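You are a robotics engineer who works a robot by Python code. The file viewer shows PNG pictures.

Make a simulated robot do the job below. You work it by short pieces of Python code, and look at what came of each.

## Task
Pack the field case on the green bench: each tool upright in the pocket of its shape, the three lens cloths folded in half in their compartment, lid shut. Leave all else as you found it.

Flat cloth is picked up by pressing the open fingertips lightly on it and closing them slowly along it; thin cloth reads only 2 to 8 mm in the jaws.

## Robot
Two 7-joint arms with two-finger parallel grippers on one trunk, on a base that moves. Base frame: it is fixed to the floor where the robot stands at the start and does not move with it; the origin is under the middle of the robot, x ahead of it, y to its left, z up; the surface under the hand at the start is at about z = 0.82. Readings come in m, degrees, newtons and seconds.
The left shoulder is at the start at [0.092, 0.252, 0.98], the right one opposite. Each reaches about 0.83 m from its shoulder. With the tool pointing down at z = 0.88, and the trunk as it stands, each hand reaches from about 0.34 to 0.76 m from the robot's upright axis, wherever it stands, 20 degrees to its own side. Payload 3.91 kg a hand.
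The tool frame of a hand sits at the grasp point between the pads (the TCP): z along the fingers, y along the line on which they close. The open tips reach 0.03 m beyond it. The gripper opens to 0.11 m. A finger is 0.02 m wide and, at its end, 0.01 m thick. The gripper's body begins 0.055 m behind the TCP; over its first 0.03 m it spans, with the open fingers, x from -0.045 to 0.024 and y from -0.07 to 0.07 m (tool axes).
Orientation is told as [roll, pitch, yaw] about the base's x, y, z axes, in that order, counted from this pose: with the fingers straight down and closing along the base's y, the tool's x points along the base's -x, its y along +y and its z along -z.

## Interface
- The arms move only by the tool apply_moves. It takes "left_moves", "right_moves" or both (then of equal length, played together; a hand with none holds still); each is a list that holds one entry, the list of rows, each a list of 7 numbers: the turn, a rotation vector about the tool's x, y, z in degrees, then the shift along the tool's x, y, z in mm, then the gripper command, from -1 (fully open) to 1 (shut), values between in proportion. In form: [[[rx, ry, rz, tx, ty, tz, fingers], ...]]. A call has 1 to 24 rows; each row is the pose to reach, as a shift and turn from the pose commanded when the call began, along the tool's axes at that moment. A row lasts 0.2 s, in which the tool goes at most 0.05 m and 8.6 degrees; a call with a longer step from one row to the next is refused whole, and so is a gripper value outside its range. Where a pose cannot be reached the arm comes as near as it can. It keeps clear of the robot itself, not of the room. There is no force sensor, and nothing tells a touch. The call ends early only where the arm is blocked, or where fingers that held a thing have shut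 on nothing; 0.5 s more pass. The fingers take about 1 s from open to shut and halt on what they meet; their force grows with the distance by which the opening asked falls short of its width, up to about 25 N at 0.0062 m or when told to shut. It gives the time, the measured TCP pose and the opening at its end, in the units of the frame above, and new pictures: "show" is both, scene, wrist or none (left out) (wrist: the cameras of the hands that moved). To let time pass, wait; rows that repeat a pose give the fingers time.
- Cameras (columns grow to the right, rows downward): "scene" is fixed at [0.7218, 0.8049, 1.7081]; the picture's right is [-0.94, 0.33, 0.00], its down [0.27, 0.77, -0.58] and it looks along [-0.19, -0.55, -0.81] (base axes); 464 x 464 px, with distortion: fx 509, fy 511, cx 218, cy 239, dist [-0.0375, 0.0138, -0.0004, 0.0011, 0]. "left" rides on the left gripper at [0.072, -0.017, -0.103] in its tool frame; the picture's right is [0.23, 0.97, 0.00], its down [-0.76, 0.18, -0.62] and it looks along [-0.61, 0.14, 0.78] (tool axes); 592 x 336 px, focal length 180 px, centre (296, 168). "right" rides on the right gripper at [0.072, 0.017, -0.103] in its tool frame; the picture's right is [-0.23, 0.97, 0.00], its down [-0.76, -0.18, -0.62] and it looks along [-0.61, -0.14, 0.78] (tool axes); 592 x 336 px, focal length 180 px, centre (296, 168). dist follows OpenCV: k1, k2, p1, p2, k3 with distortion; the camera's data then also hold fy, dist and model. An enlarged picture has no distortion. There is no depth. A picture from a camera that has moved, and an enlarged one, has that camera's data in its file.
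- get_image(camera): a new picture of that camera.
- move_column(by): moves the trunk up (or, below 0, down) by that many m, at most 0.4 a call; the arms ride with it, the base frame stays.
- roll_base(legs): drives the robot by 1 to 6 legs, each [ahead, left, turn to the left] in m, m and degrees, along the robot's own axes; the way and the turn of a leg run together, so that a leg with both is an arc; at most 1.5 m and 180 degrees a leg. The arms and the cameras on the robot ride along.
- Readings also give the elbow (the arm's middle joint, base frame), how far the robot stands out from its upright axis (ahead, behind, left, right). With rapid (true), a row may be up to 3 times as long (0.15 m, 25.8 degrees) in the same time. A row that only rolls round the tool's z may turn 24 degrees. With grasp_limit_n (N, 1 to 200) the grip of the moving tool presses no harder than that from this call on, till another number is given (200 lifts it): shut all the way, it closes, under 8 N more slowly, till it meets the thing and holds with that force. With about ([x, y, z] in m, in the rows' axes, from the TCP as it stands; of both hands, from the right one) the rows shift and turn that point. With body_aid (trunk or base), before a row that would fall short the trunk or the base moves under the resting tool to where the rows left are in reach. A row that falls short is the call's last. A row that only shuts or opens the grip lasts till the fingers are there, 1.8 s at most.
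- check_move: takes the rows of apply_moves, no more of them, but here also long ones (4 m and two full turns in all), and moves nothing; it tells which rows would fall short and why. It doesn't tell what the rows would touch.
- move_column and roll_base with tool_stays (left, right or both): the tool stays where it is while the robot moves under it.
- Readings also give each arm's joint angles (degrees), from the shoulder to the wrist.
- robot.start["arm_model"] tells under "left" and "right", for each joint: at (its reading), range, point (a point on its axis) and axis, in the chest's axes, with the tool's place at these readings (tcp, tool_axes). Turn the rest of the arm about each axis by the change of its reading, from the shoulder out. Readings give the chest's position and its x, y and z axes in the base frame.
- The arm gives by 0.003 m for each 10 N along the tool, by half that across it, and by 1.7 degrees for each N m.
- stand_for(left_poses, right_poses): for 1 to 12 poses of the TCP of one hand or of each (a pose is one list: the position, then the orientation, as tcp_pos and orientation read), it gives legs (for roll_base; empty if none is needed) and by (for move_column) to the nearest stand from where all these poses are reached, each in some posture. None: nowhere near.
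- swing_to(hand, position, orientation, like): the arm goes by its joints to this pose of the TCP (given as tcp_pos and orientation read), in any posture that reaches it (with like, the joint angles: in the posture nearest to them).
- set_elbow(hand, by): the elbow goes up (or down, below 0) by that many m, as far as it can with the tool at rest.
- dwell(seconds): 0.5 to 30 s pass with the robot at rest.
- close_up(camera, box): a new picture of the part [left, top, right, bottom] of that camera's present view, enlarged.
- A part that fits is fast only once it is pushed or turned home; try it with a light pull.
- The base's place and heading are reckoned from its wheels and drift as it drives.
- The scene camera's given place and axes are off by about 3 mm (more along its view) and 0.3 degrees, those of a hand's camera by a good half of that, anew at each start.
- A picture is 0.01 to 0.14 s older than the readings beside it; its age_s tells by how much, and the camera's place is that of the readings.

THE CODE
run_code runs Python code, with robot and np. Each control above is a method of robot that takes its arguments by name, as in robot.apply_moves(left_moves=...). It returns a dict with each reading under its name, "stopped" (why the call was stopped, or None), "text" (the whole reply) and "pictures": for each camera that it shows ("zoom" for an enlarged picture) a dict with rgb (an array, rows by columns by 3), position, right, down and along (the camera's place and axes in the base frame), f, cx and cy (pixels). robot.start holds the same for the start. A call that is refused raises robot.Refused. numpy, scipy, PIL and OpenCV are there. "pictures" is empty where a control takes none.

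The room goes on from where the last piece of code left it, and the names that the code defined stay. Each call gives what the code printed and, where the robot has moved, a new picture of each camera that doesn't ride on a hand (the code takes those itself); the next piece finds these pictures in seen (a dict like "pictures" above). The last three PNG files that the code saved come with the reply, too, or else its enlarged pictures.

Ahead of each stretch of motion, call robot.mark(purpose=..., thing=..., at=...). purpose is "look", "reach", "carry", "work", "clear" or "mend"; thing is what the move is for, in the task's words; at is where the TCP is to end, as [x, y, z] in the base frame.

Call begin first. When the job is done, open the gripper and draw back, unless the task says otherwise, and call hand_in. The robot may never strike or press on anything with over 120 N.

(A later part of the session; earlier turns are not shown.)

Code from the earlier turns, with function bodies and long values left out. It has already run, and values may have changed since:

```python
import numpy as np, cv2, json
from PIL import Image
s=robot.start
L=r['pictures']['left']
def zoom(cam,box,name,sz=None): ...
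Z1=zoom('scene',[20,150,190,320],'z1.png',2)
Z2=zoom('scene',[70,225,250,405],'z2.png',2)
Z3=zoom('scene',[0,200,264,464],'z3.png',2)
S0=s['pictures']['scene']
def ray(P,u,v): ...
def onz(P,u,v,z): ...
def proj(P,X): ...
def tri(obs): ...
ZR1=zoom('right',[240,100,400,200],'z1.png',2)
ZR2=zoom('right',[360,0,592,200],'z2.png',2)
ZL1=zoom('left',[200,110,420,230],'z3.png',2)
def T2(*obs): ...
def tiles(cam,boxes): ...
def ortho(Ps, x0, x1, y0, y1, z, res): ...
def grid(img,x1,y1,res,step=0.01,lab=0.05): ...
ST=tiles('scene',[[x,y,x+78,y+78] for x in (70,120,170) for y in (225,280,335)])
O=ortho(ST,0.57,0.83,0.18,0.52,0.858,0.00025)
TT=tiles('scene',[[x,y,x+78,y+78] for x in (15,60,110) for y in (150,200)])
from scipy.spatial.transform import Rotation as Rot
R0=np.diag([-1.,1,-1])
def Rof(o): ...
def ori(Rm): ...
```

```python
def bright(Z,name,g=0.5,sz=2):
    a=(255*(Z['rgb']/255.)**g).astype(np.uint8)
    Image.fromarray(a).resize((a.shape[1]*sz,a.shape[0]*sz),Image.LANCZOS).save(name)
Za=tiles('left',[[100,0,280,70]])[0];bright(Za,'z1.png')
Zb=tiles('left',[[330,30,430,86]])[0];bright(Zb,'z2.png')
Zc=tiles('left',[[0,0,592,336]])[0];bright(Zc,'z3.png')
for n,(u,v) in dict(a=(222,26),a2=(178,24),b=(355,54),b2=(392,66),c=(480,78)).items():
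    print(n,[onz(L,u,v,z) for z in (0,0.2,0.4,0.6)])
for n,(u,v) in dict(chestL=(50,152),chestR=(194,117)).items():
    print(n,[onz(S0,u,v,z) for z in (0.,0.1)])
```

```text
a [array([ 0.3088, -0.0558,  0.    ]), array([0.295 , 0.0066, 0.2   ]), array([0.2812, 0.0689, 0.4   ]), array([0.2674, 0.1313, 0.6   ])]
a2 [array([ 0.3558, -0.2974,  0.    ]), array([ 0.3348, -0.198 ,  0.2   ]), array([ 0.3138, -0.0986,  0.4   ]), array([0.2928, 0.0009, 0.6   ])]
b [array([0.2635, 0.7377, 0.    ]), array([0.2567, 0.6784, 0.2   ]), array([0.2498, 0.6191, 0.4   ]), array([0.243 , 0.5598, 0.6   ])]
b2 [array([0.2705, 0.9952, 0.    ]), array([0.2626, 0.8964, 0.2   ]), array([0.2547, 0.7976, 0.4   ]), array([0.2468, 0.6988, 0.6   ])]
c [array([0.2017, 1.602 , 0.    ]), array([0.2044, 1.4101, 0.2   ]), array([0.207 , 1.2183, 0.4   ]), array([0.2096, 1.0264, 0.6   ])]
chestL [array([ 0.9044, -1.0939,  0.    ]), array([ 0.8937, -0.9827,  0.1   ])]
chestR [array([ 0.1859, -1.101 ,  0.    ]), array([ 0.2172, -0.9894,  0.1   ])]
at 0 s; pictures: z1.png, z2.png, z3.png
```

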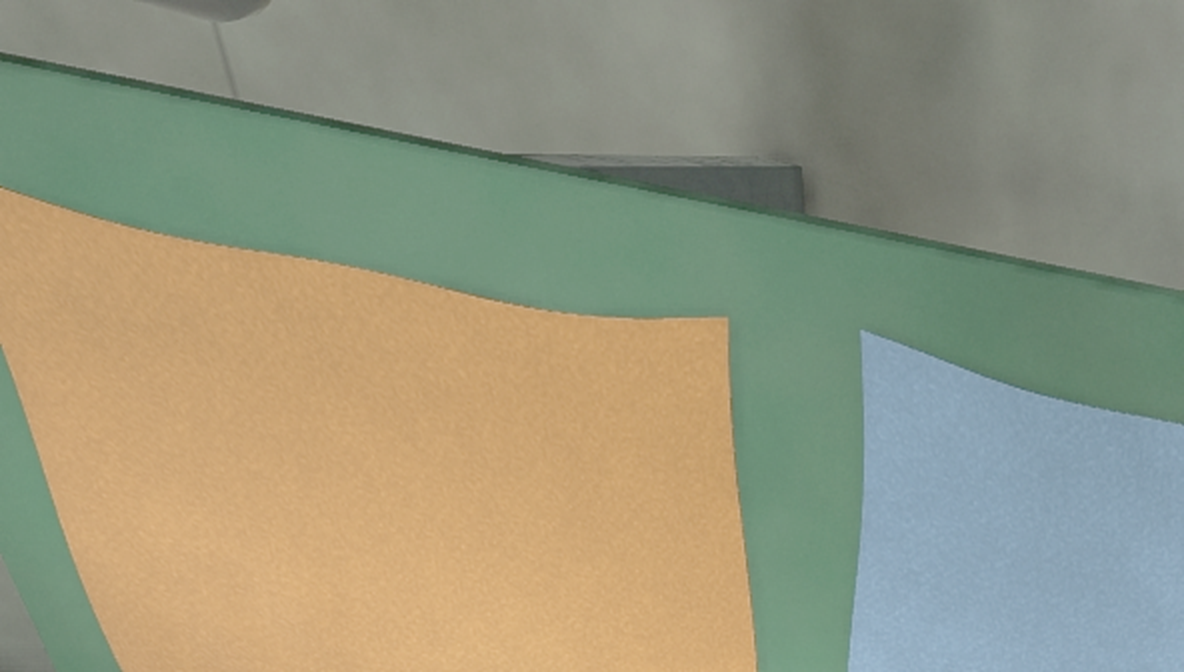

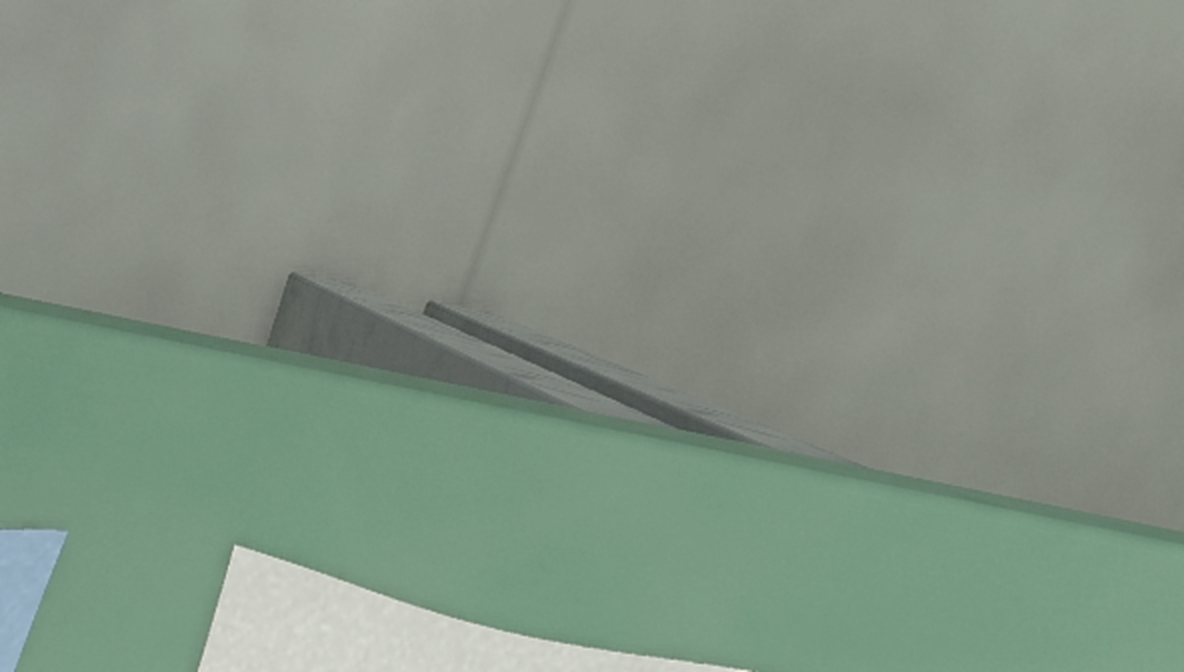

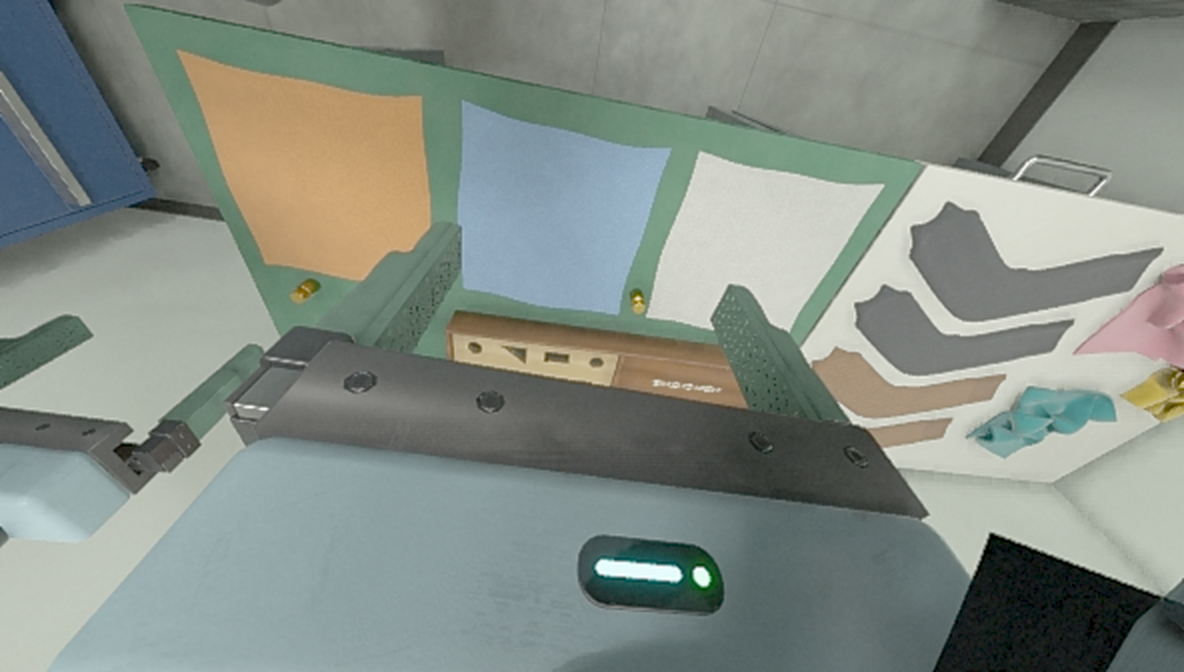

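```python
Zt=zoom('scene',[270,20,464,290],'z1.png',2)
def sym(P,a,b):
    o1,d1=ray(P,a[0]/2,a[1]/2);o2,d2=ray(P,b[0]/2,b[1]/2)
    o2=o2*[1,-1,1]+[0,-0.004,0];d2=d2*[1,-1,1]
    A=np.zeros((3,3));bb=np.zeros(3)
    for o,d in((o1,d1),(o2,d2)):
        M=np.eye(3)-np.outer(d,d);A+=M;bb+=M@o
    X=np.linalg.solve(A,bb);return X,np.linalg.norm(M@(X-o2))
print('belly bottom',sym(Zt,(565,460),(665,582)))
print('belly screws',sym(Zt,(597,464),(652,540)))
print('dark corners',sym(Zt,(262,48),(460,325)))
print('thigh plate',sym(Zt,(423,513),(534,695)))
for (u,v) in [(465,360),(690,310),(610,525)]:
    o,d=ray(Zt,u/2,v/2);print((u,v),[o+d*(y-o[1])/d[1] for y in (0,0.05,0.1)])
AM=s['arm_model']
def fk(side,q,full=False):
    m=AM[side];Rm=np.eye(3);t=np.zeros(3);pts=[];axs=[]
    for i in range(7):
        a=np.array(m['axis'][i]);a=a/np.linalg.norm(a);p=np.array(m['point'][i])
        pts.append(Rm@p+t);axs.append(Rm@a)
        Ri=Rot.from_rotvec(a*np.radians(q[i]-m['at'][i])).as_matrix()
        t=t+Rm@(p-Ri@p);Rm=Rm@Ri
    P=Rm@np.array(m['tcp'])+t;A=Rm@np.array(m['tool_axes']).T
    return (P,A,np.array(pts),np.array(axs)) if full else (P,A)
def chest(r): return np.array(r['chest position']),np.array(r['chest axes']).T
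c,C=chest(s)
for side in('left','right'):
    P,A,pts,axs=fk(side,s[side+'_joint angles'],True)
    print(side,c+C@P,ori(C@A));print(c+pts@C.T)
    print(np.linalg.norm(pts[3]-pts[1]),np.linalg.norm(pts[5]-pts[3]),np.linalg.norm(P-pts[5]))
    print([ (e,round(np.linalg.norm(fk(side,[0,0,0,e,0,0,0],True)[2][5]-pts[1]),3)) for e in (2,10,20,30,40,60,90,120,144)])
```

```text
belly bottom (array([-0.0445, -0.0794,  0.6348]), np.float64(0.0037774700244558937))
belly screws (array([-0.0487, -0.0478,  0.6548]), np.float64(0.00026695905907962427))
dark corners (array([ 0.2549, -0.1475,  1.0447]), np.float64(0.00018612023382388025))
thigh plate (array([ 0.0711, -0.1091,  0.5745]), np.float64(0.0017537904143969368))
(465, 360) [array([0.1428, 0.    , 0.8658]), array([0.1787, 0.05  , 0.9181]), array([0.2147, 0.1   , 0.9704])]
(690, 310) [array([-0.0424,  0.    ,  0.8598]), array([0.0051, 0.05  , 0.9125]), array([0.0526, 0.1   , 0.9652])]
(610, 525) [array([-0.0412,  0.    ,  0.6309]), array([0.0062, 0.05  , 0.6978]), array([0.0536, 0.1   , 0.7647])]
left [0.2902 0.3689 1.1996] [0.2373 0.4439 0.0179]
[[0.0918 0.182  0.9801]
 [0.0918 0.252  0.9801]
 [0.0685 0.3164 1.0528]
 [0.0384 0.4581 1.2377]
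 [0.1168 0.4416 1.3023]
 [0.2917 0.3681 1.3896]
 [0.2913 0.3683 1.3346]]
0.3341752226780879 0.30868834042123927 0.1900277348156942
[(2, np.float64(0.641)), (10, np.float64(0.643)), (20, np.float64(0.641)), (30, np.float64(0.634)), (40, np.float64(0.622)), (60, np.float64(0.584)), (90, np.float64(0.495)), (120, np.float64(0.373)), (144, np.float64(0.256))]
right [0.4608 0.0736 1.1224] [ 0.0356  0.1384 -0.0986]
[[ 0.0918 -0.182   0.9801]
 [ 0.0918 -0.252   0.9801]
 [ 0.1736 -0.239   1.0358]
 [ 0.3571 -0.1798  1.1701]
 [ 0.407  -0.1076  1.2235]
 [ 0.4613  0.0736  1.3124]
 [ 0.4611  0.0736  1.2573]]
0.33417888759334863 0.30872630273431517 0.19002107777747465
[(2, np.float64(0.641)), (10, np.float64(0.643)), (20, np.float64(0.641)), (30, np.float64(0.634)), (40, np.float64(0.622)), (60, np.float64(0.584)), (90, np.float64(0.495)), (120, np.float64(0.373)), (144, np.float64(0.256))]
at 0 s; pictures: z1.png
```

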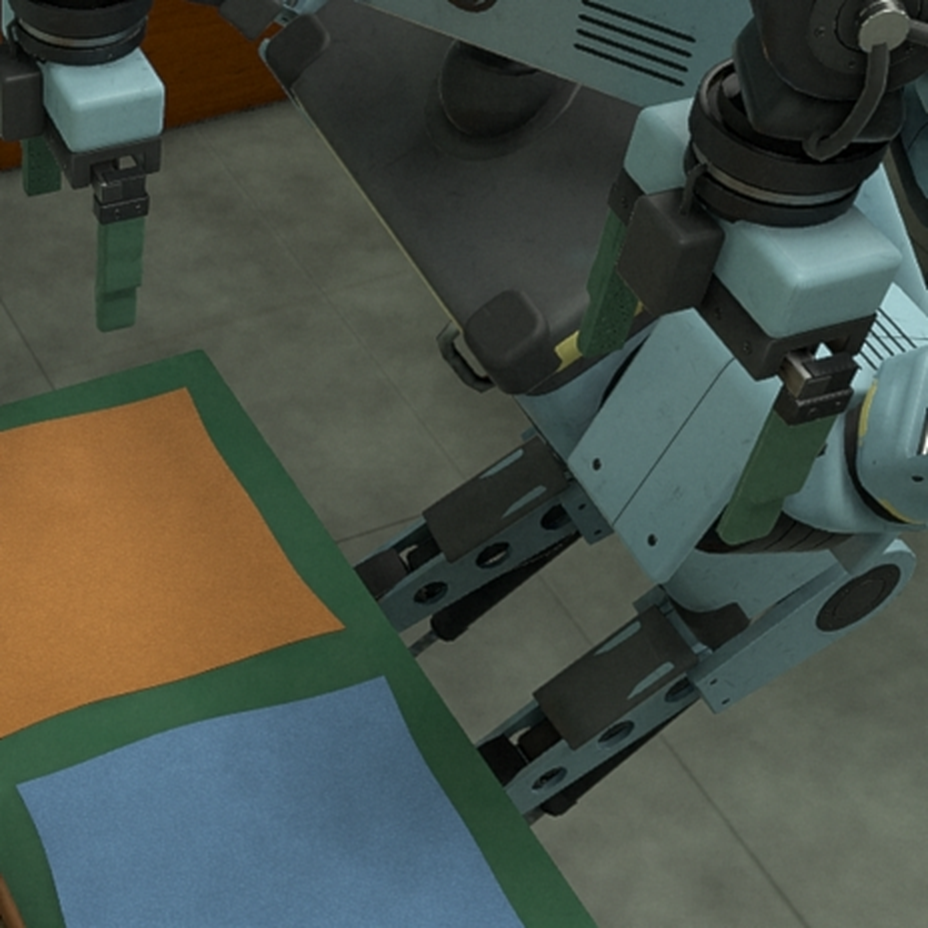

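```python
import time
robot.mark(purpose='reach',thing='tools beside the field case',at=[0.62,0.10,1.0])
r=robot.move_column(by=0.10); print(r['text']); ST8=r
```

```text
time: 1.8
left_tcp_pos: [0.2913, 0.3695, 1.2984]
left_orientation: [0.1, 0.5, 0.1]
left_grip_width: 0.11
left_joint angles: [45.6, 140.4, 23.0, 93.7, 148.7, -115.1, 22.1]
left_elbow: [0.038, 0.4551, 1.3381]
right_tcp_pos: [0.4619, 0.0737, 1.2212]
right_orientation: [0.1, 0.3, 0.0]
right_grip_width: 0.11
right_joint angles: [157.4, -9.3, -79.3, 49.0, -63.5, 115.0, -112.2]
right_elbow: [0.3341, -0.169, 1.2691]
trunk travel left (down, up): [-0.339, 0.176]
robot x, y, heading: [-0.0051, -0.0019, 0.1]
stands out: [0.51, 0.31, 0.53, 0.32]
chest position: [0.0584, 0.0, 1.0852]
chest axes: [[0.8528, -0.0001, -0.5222], [0.0, 1.0, -0.0001], [0.5222, 0.0001, 0.8528]]
at 2 s; pictures: scene
```

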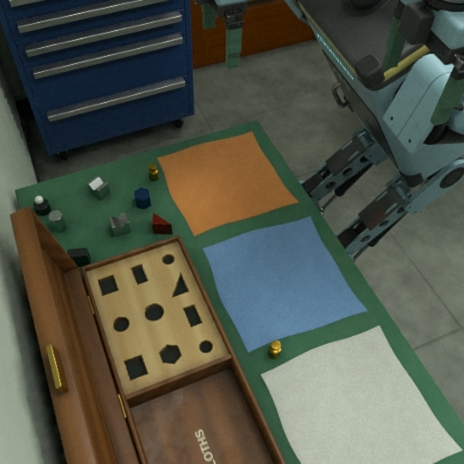

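```python
Zt=zoom('scene',[270,80,464,290],'z1.png',2)
L1=robot.get_image(camera='left')['pictures']['left'];R1=robot.get_image(camera='right')['pictures']['right']
bright(L1,'l.png',0.7);bright(R1,'r.png',0.7)
```

```text
at 2 s; pictures: z1.png, l.png, r.png
```

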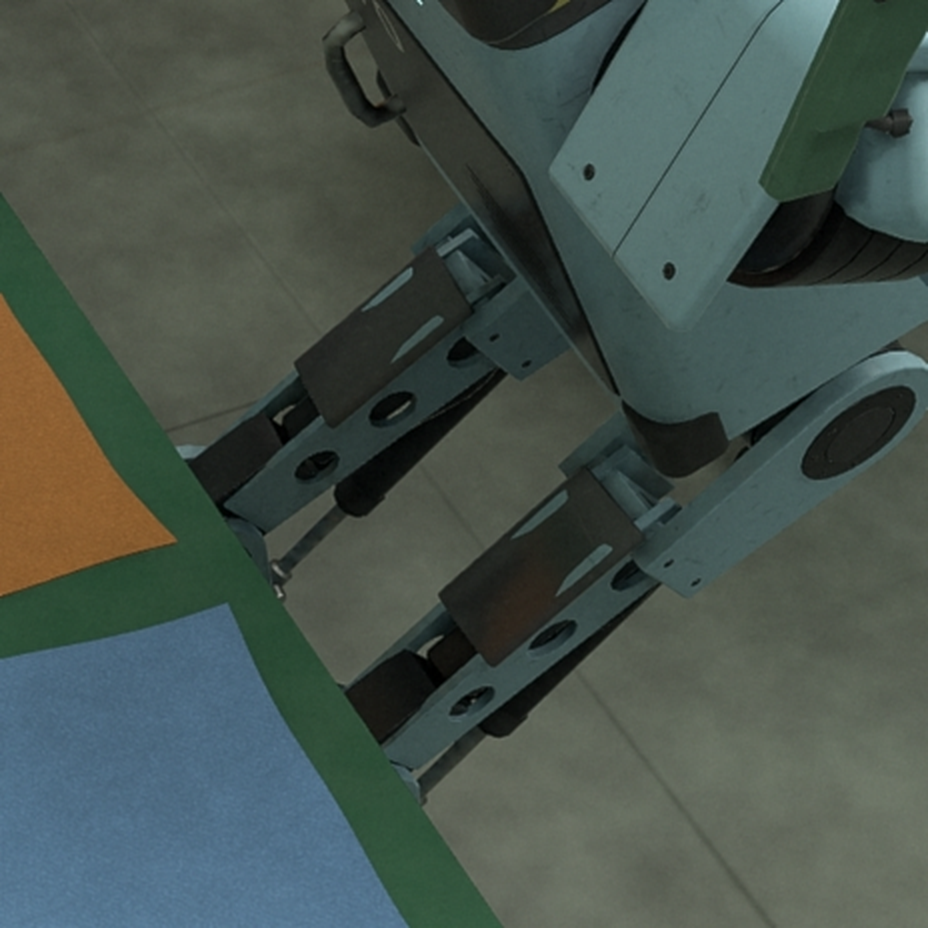

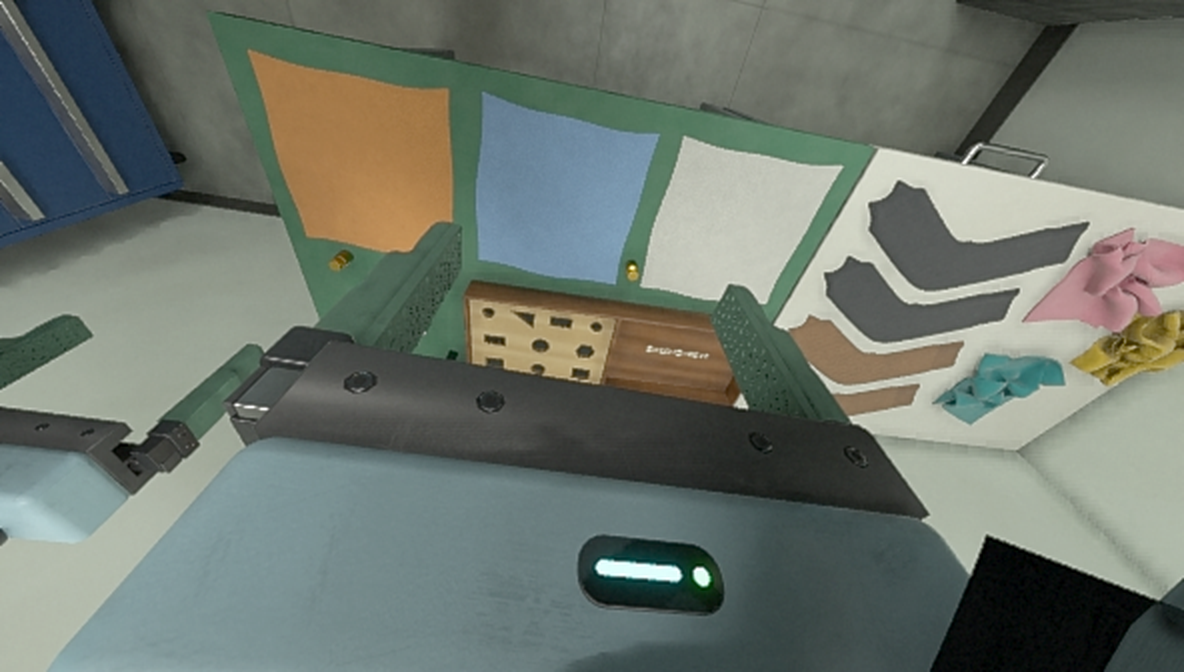

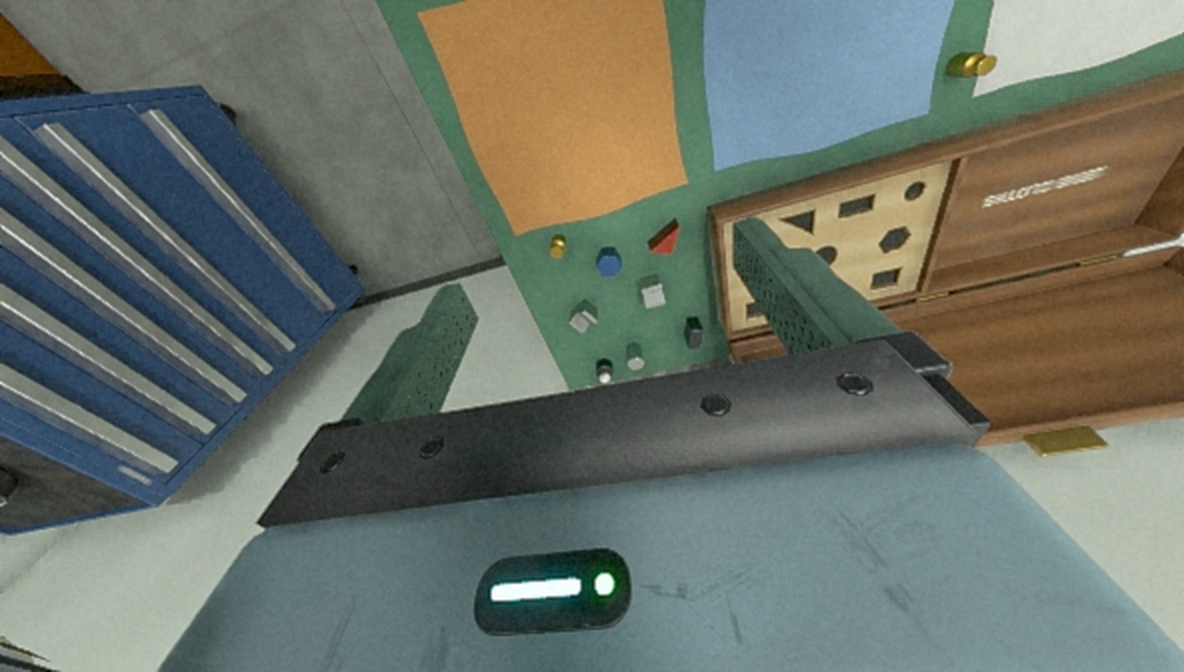

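```python
Za=tiles('right',[[440,20,592,170]])[0];bright(Za,'z1.png',0.7)
Zb=tiles('left',[[290,110,440,210]])[0];bright(Zb,'z2.png',0.7)
ZR3=tiles('right',[[260,105,400,200]])[0];bright(ZR3,'z3.png',0.7)
print(sym(Zt,(185,455),(400,765)),sym(Zt,(296,362),(440,597)))
```

```text
(array([ 0.0981, -0.1531,  0.4836]), np.float64(0.008709349928370635)) (array([ 0.0634, -0.1085,  0.603 ]), np.float64(0.002378180957774744))
at 2 s; pictures: z1.png, z2.png, z3.png
```

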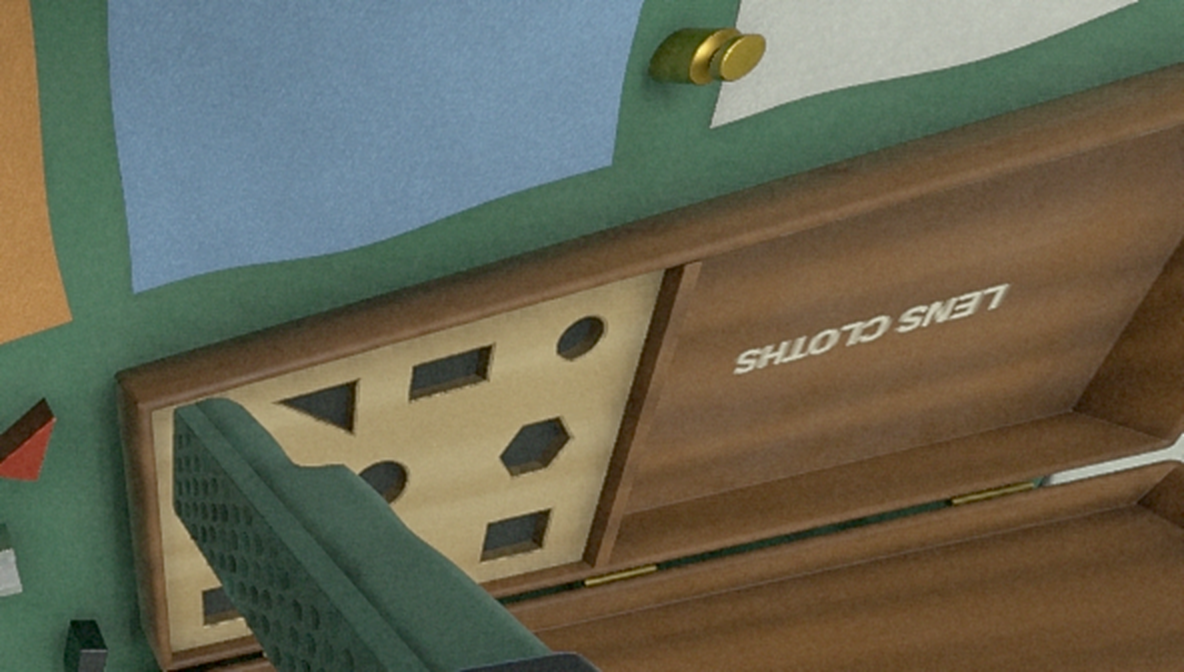

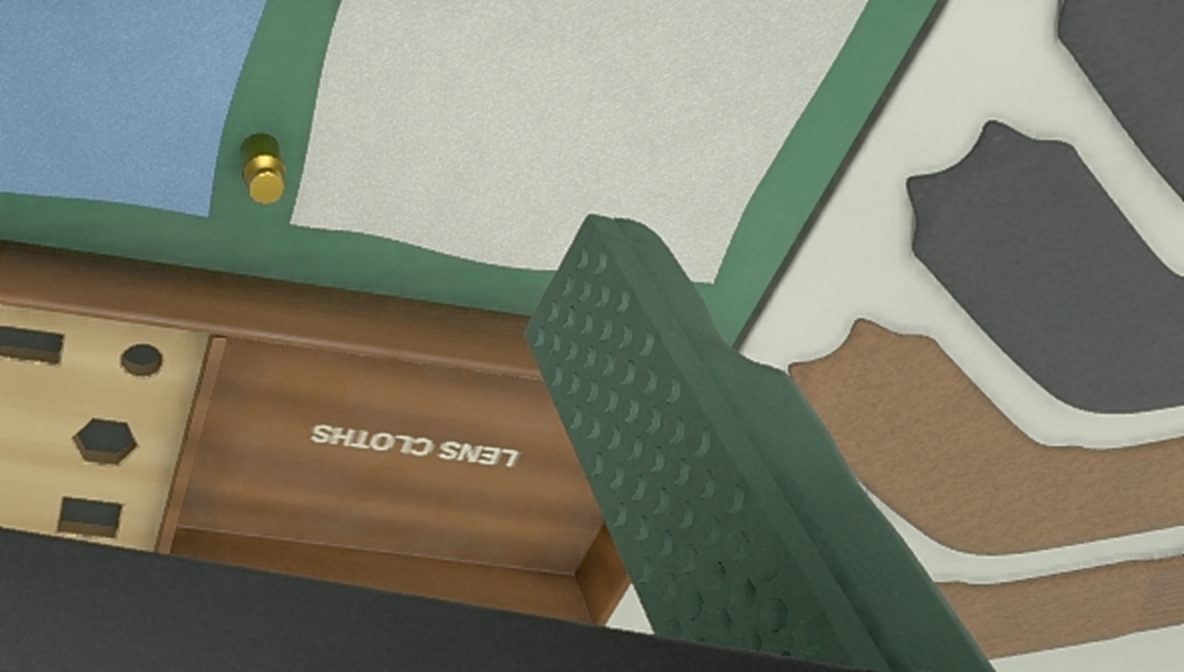

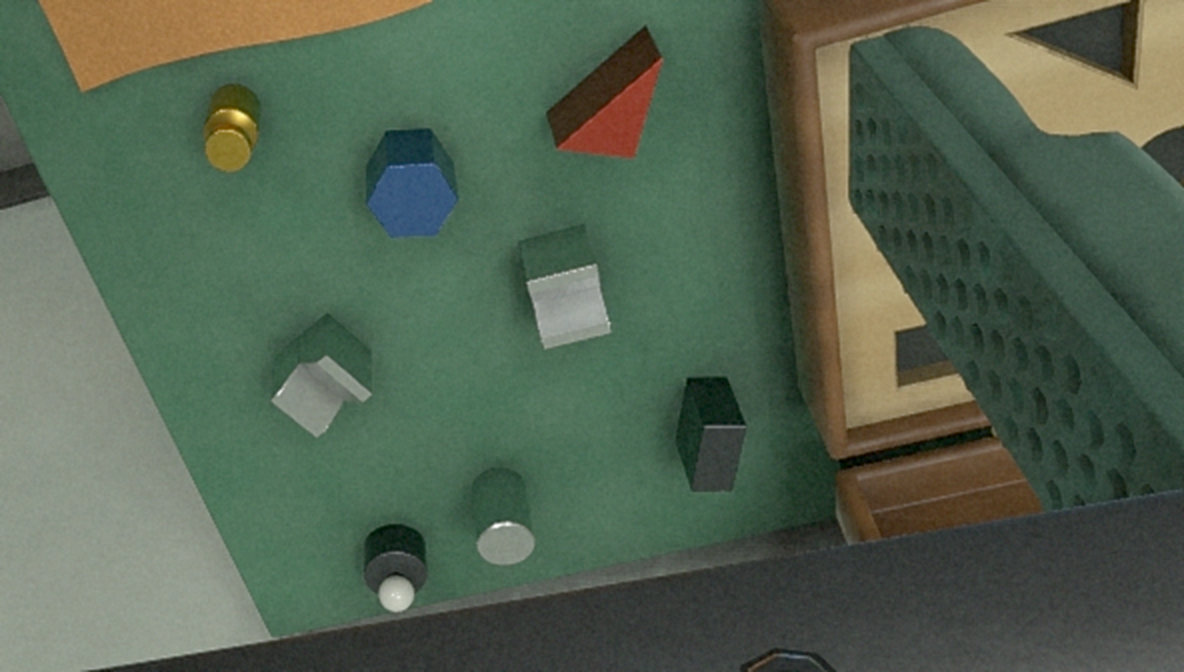

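```python
robot.mark(purpose='reach',thing='tools beside the field case',at=[0.595,0.487,1.22])
r=robot.roll_base(legs=[[0.179,0.340,8.0]]); print(r['text']); ST8=r
L2=robot.get_image(camera='left')['pictures']['left'];R2=robot.get_image(camera='right')['pictures']['right']
bright(L2,'l.png',0.8);bright(R2,'r.png',0.8)
```

```text
time: 5.4
left_tcp_pos: [0.395, 0.7554, 1.2998]
left_orientation: [0.1, 0.4, 7.4]
left_grip_width: 0.11
left_joint angles: [45.6, 140.5, 23.0, 93.6, 148.7, -115.1, 22.1]
left_elbow: [0.1331, 0.809, 1.3381]
right_tcp_pos: [0.602, 0.4842, 1.2227]
right_orientation: [0.1, 0.2, 7.3]
right_grip_width: 0.11
right_joint angles: [157.5, -9.3, -79.3, 48.9, -63.4, 115.1, -112.1]
right_elbow: [0.5069, 0.228, 1.27]
trunk travel left (down, up): [-0.339, 0.176]
robot x, y, heading: [0.152, 0.3527, 7.4]
stands out: [0.51, 0.31, 0.53, 0.32]
chest position: [0.2117, 0.3597, 1.0854]
chest axes: [[0.8461, 0.1096, -0.5217], [-0.1281, 0.9918, 0.0006], [0.5174, 0.0663, 0.8531]]
at 5 s; pictures: scene, l.png, r.png
```

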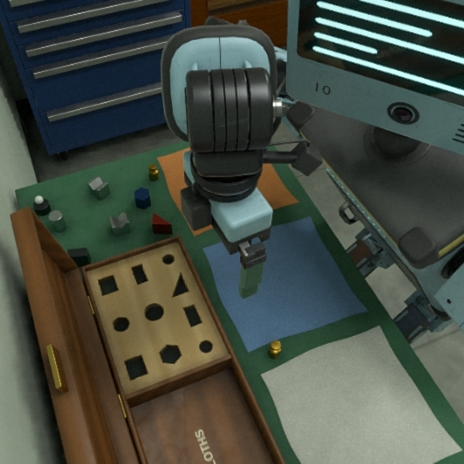

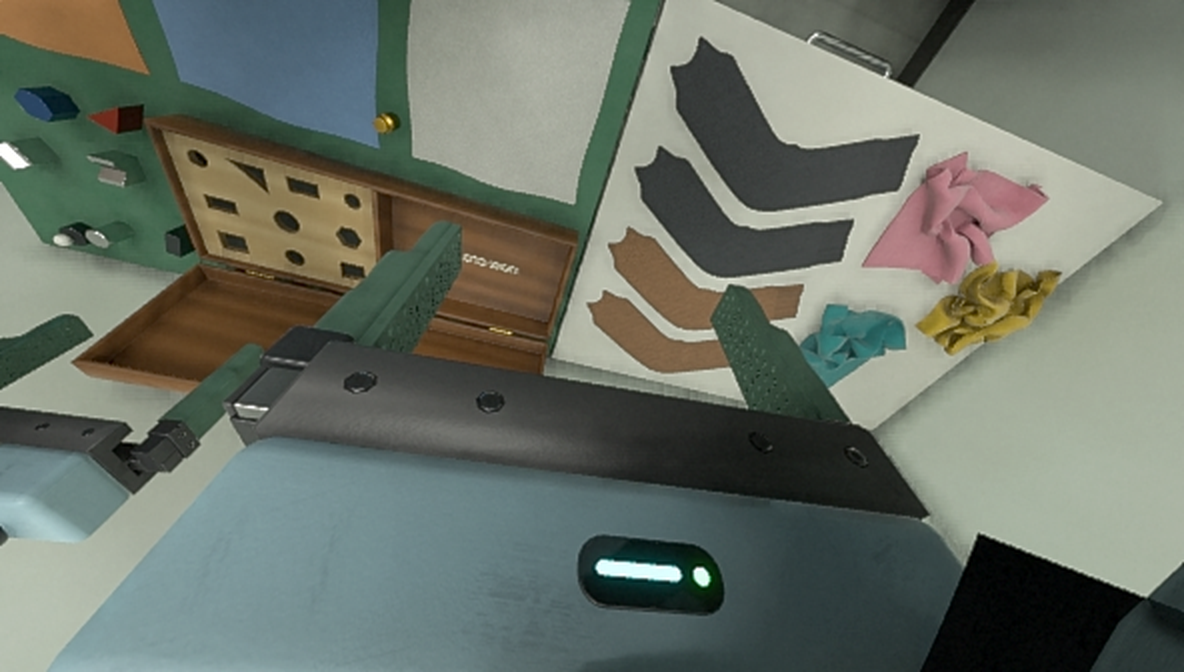

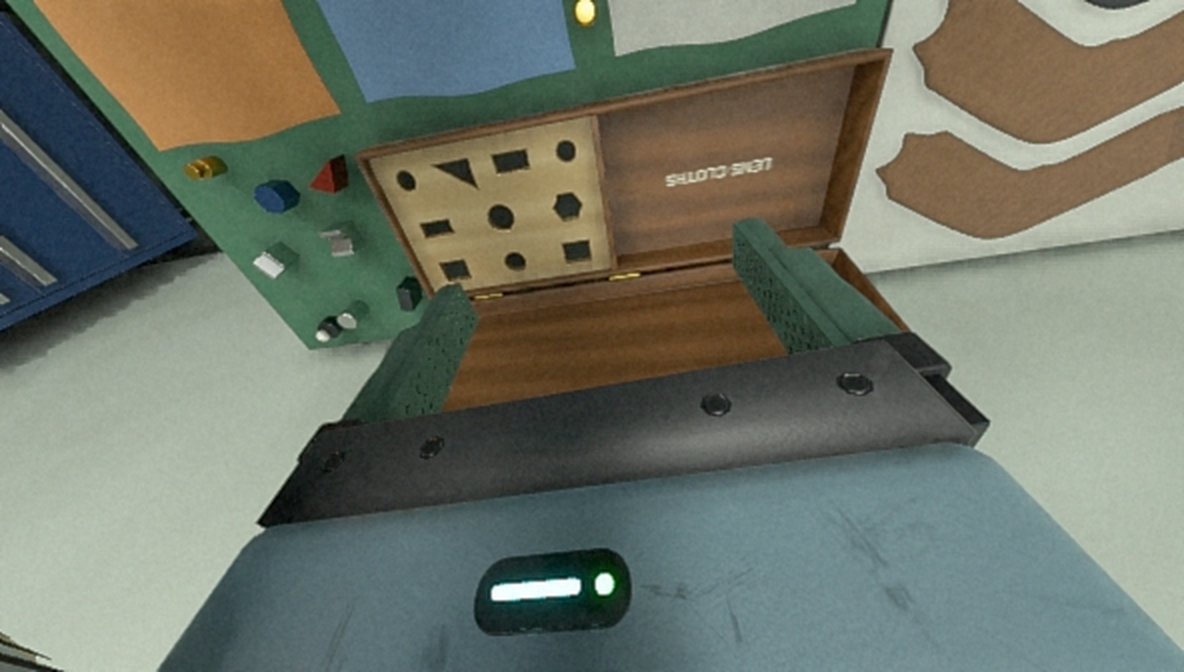

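```python
def tileset(cam,u0,u1,v0,v1,w=99,h=56,ov=0.2):
    W,H=(464,464) if cam=='scene' else (592,336)
    if cam=='scene' and w==99: w=h=78
    u0=max(0,u0);v0=max(0,v0);u1=min(W,u1);v1=min(H,v1)
    nu=max(1,int(np.ceil((u1-u0-w*ov)/(w*(1-ov)))));nv=max(1,int(np.ceil((v1-v0-h*ov)/(h*(1-ov)))))
    us=np.linspace(u0,u1-w,nu) if nu>1 else [(u0+u1-w)/2];vs=np.linspace(v0,v1-h,nv) if nv>1 else [(v0+v1-h)/2]
    us=[int(np.clip(u,0,W-w)) for u in us];vs=[int(np.clip(v,0,H-h)) for v in vs]
    return tiles(cam,[[u,v,u+w,v+h] for v in vs for u in us])
def stitch(Ts):
    # one pinhole picture from tiles of the same camera pose
    f=np.median([T['f'] for T in Ts])
    x0=min(-T['cx']/T['f'] for T in Ts);x1=max((T['rgb'].shape[1]-T['cx'])/T['f'] for T in Ts)
    y0=min(-T['cy']/T['f'] for T in Ts);y1=max((T['rgb'].shape[0]-T['cy'])/T['f'] for T in Ts)
    W=int((x1-x0)*f);H=int((y1-y0)*f);cx=-x0*f;cy=-y0*f
    acc=np.zeros((H,W,3),np.float32);ws=np.zeros((H,W),np.float32)
    for T in Ts:
        k=T['f']/f;h,w=T['rgb'].shape[:2]
        M=np.array([[k,0,T['cx']-k*cx+0.5*k-0.5],[0,k,T['cy']-k*cy+0.5*k-0.5]])
        yy,xx=np.mgrid[0:h,0:w];m=np.clip(np.minimum(np.minimum(xx,w-1-xx),np.minimum(yy,h-1-yy))-1,0,25).astype(np.float32)
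        fl=cv2.INTER_LINEAR|cv2.WARP_INVERSE_MAP
        mm=cv2.warpAffine(m,M,(W,H),flags=fl)
        acc+=cv2.warpAffine(T['rgb'].astype(np.float32),M,(W,H),flags=fl)*mm[...,None];ws+=mm
    P={k:np.array(Ts[0][k],float) for k in('position','right','down','along')}
    P.update(f=f,cx=cx,cy=cy,rgb=(acc/np.maximum(ws,1e-6)[...,None]).clip(0,255).astype(np.uint8))
    return P
def shot(cam,u0,u1,v0,v1,**k): return stitch(tileset(cam,u0,u1,v0,v1,**k))
def save(P,name,g=0.8,sz=1.0,box=None):
    a=P['rgb'] if isinstance(P,dict) else P
    if box: a=a[box[1]:box[3],box[0]:box[2]]
    a=(255*(a/255.)**g).astype(np.uint8)
    if sz!=1: a=cv2.resize(a,None,fx=sz,fy=sz,interpolation=cv2.INTER_CUBIC if sz>1 else cv2.INTER_AREA)
    Image.fromarray(a).save(name)
t0=time.time()
RA=shot('right',80,320,40,185); print(RA['rgb'].shape,RA['f'],time.time()-t0)
RB=shot('right',280,470,10,180)
LA=shot('left',0,300,30,200)
save(RA,'a.png');save(RB,'b.png');save(LA,'c.png',sz=0.8)
print(RA['cx'],RA['cy'],RB['cx'],RB['cy'],LA['cx'],LA['cy'])
```

```text
(868, 1435, 3) 1077.4 2.686354160308838
1291.6 766.0 95.7 945.4 1770.0 825.8
at 5 s; pictures: a.png, b.png, c.png
```

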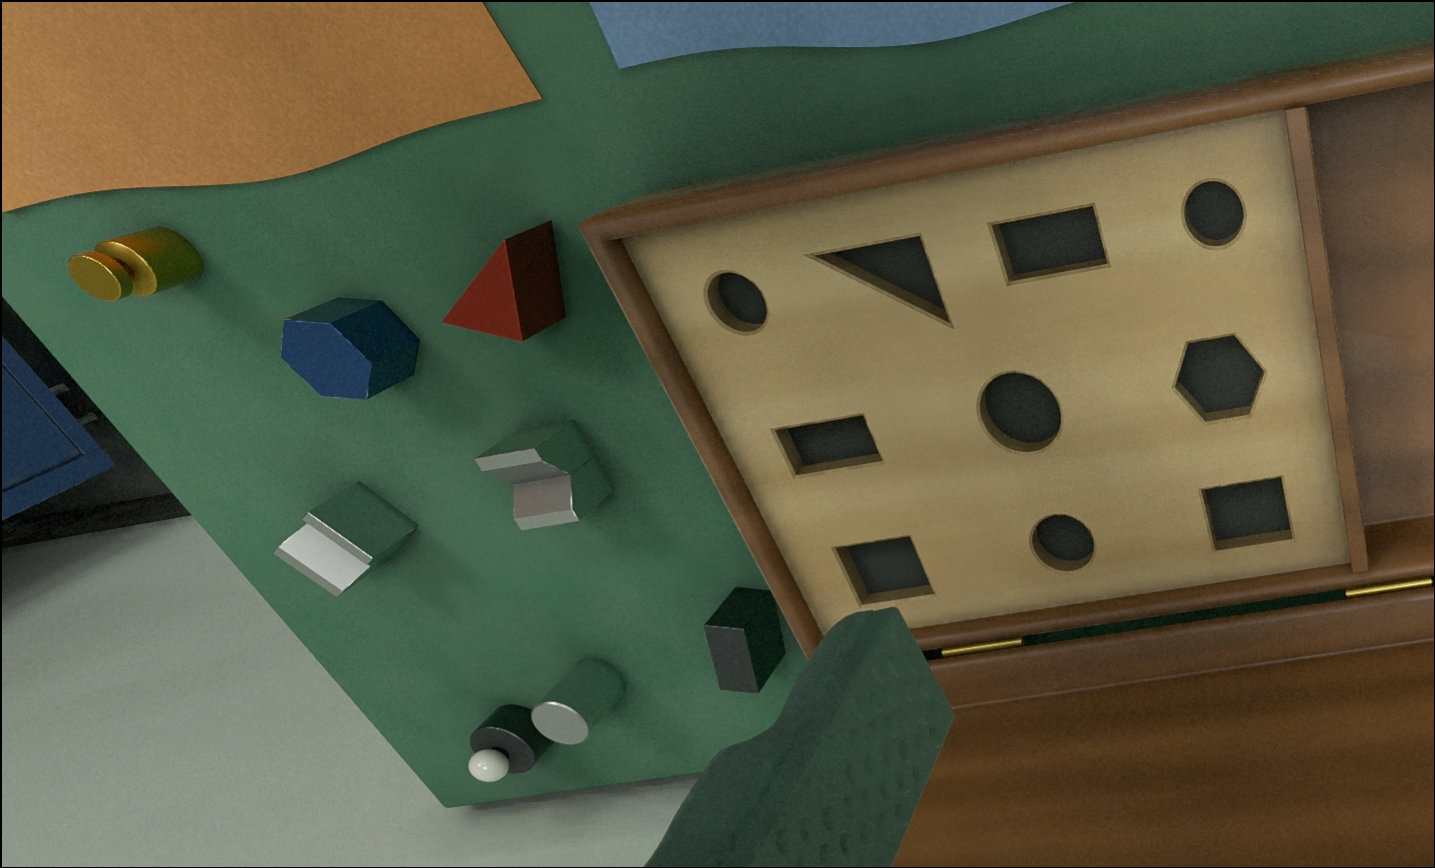

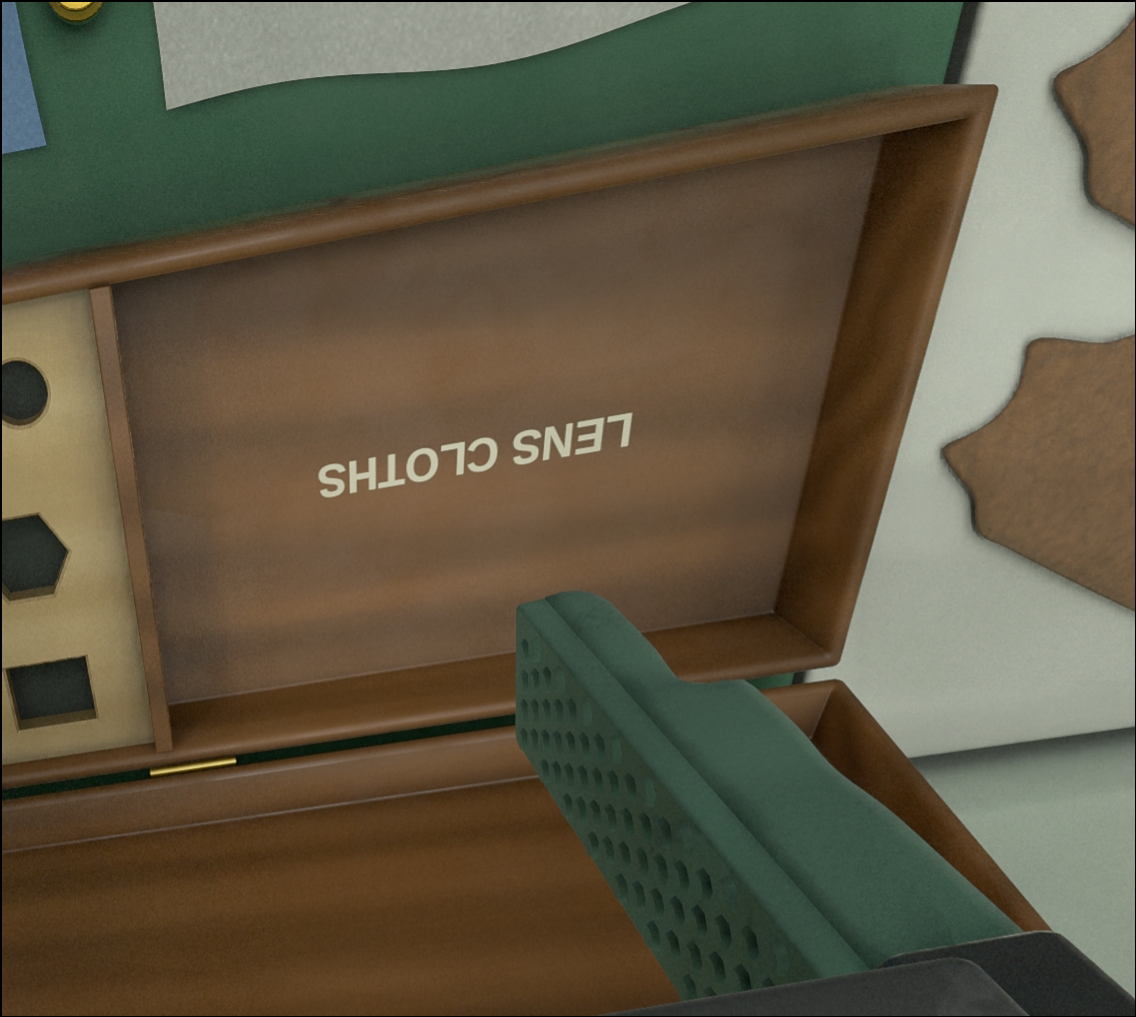

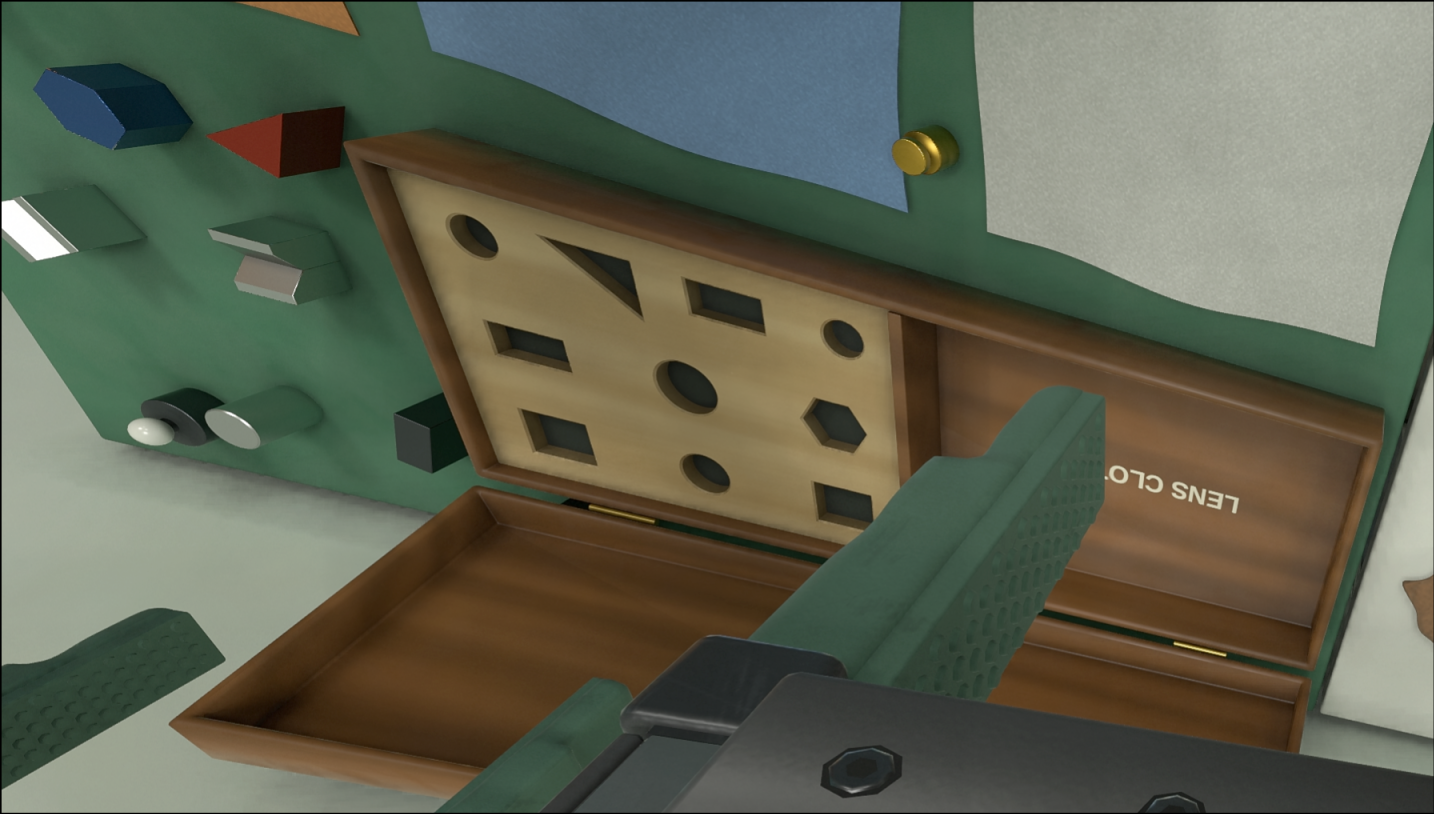

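```python
save(RA,'a.png',g=0.45,sz=5,box=(860,600,1100,720))
save(LA,'b.png',g=0.45,sz=5,box=(620,570,880,700))
SA=shot('scene',0,140,190,380)
save(SA,'c.png',g=0.5)
```

```text
at 5 s; pictures: a.png, b.png, c.png
```

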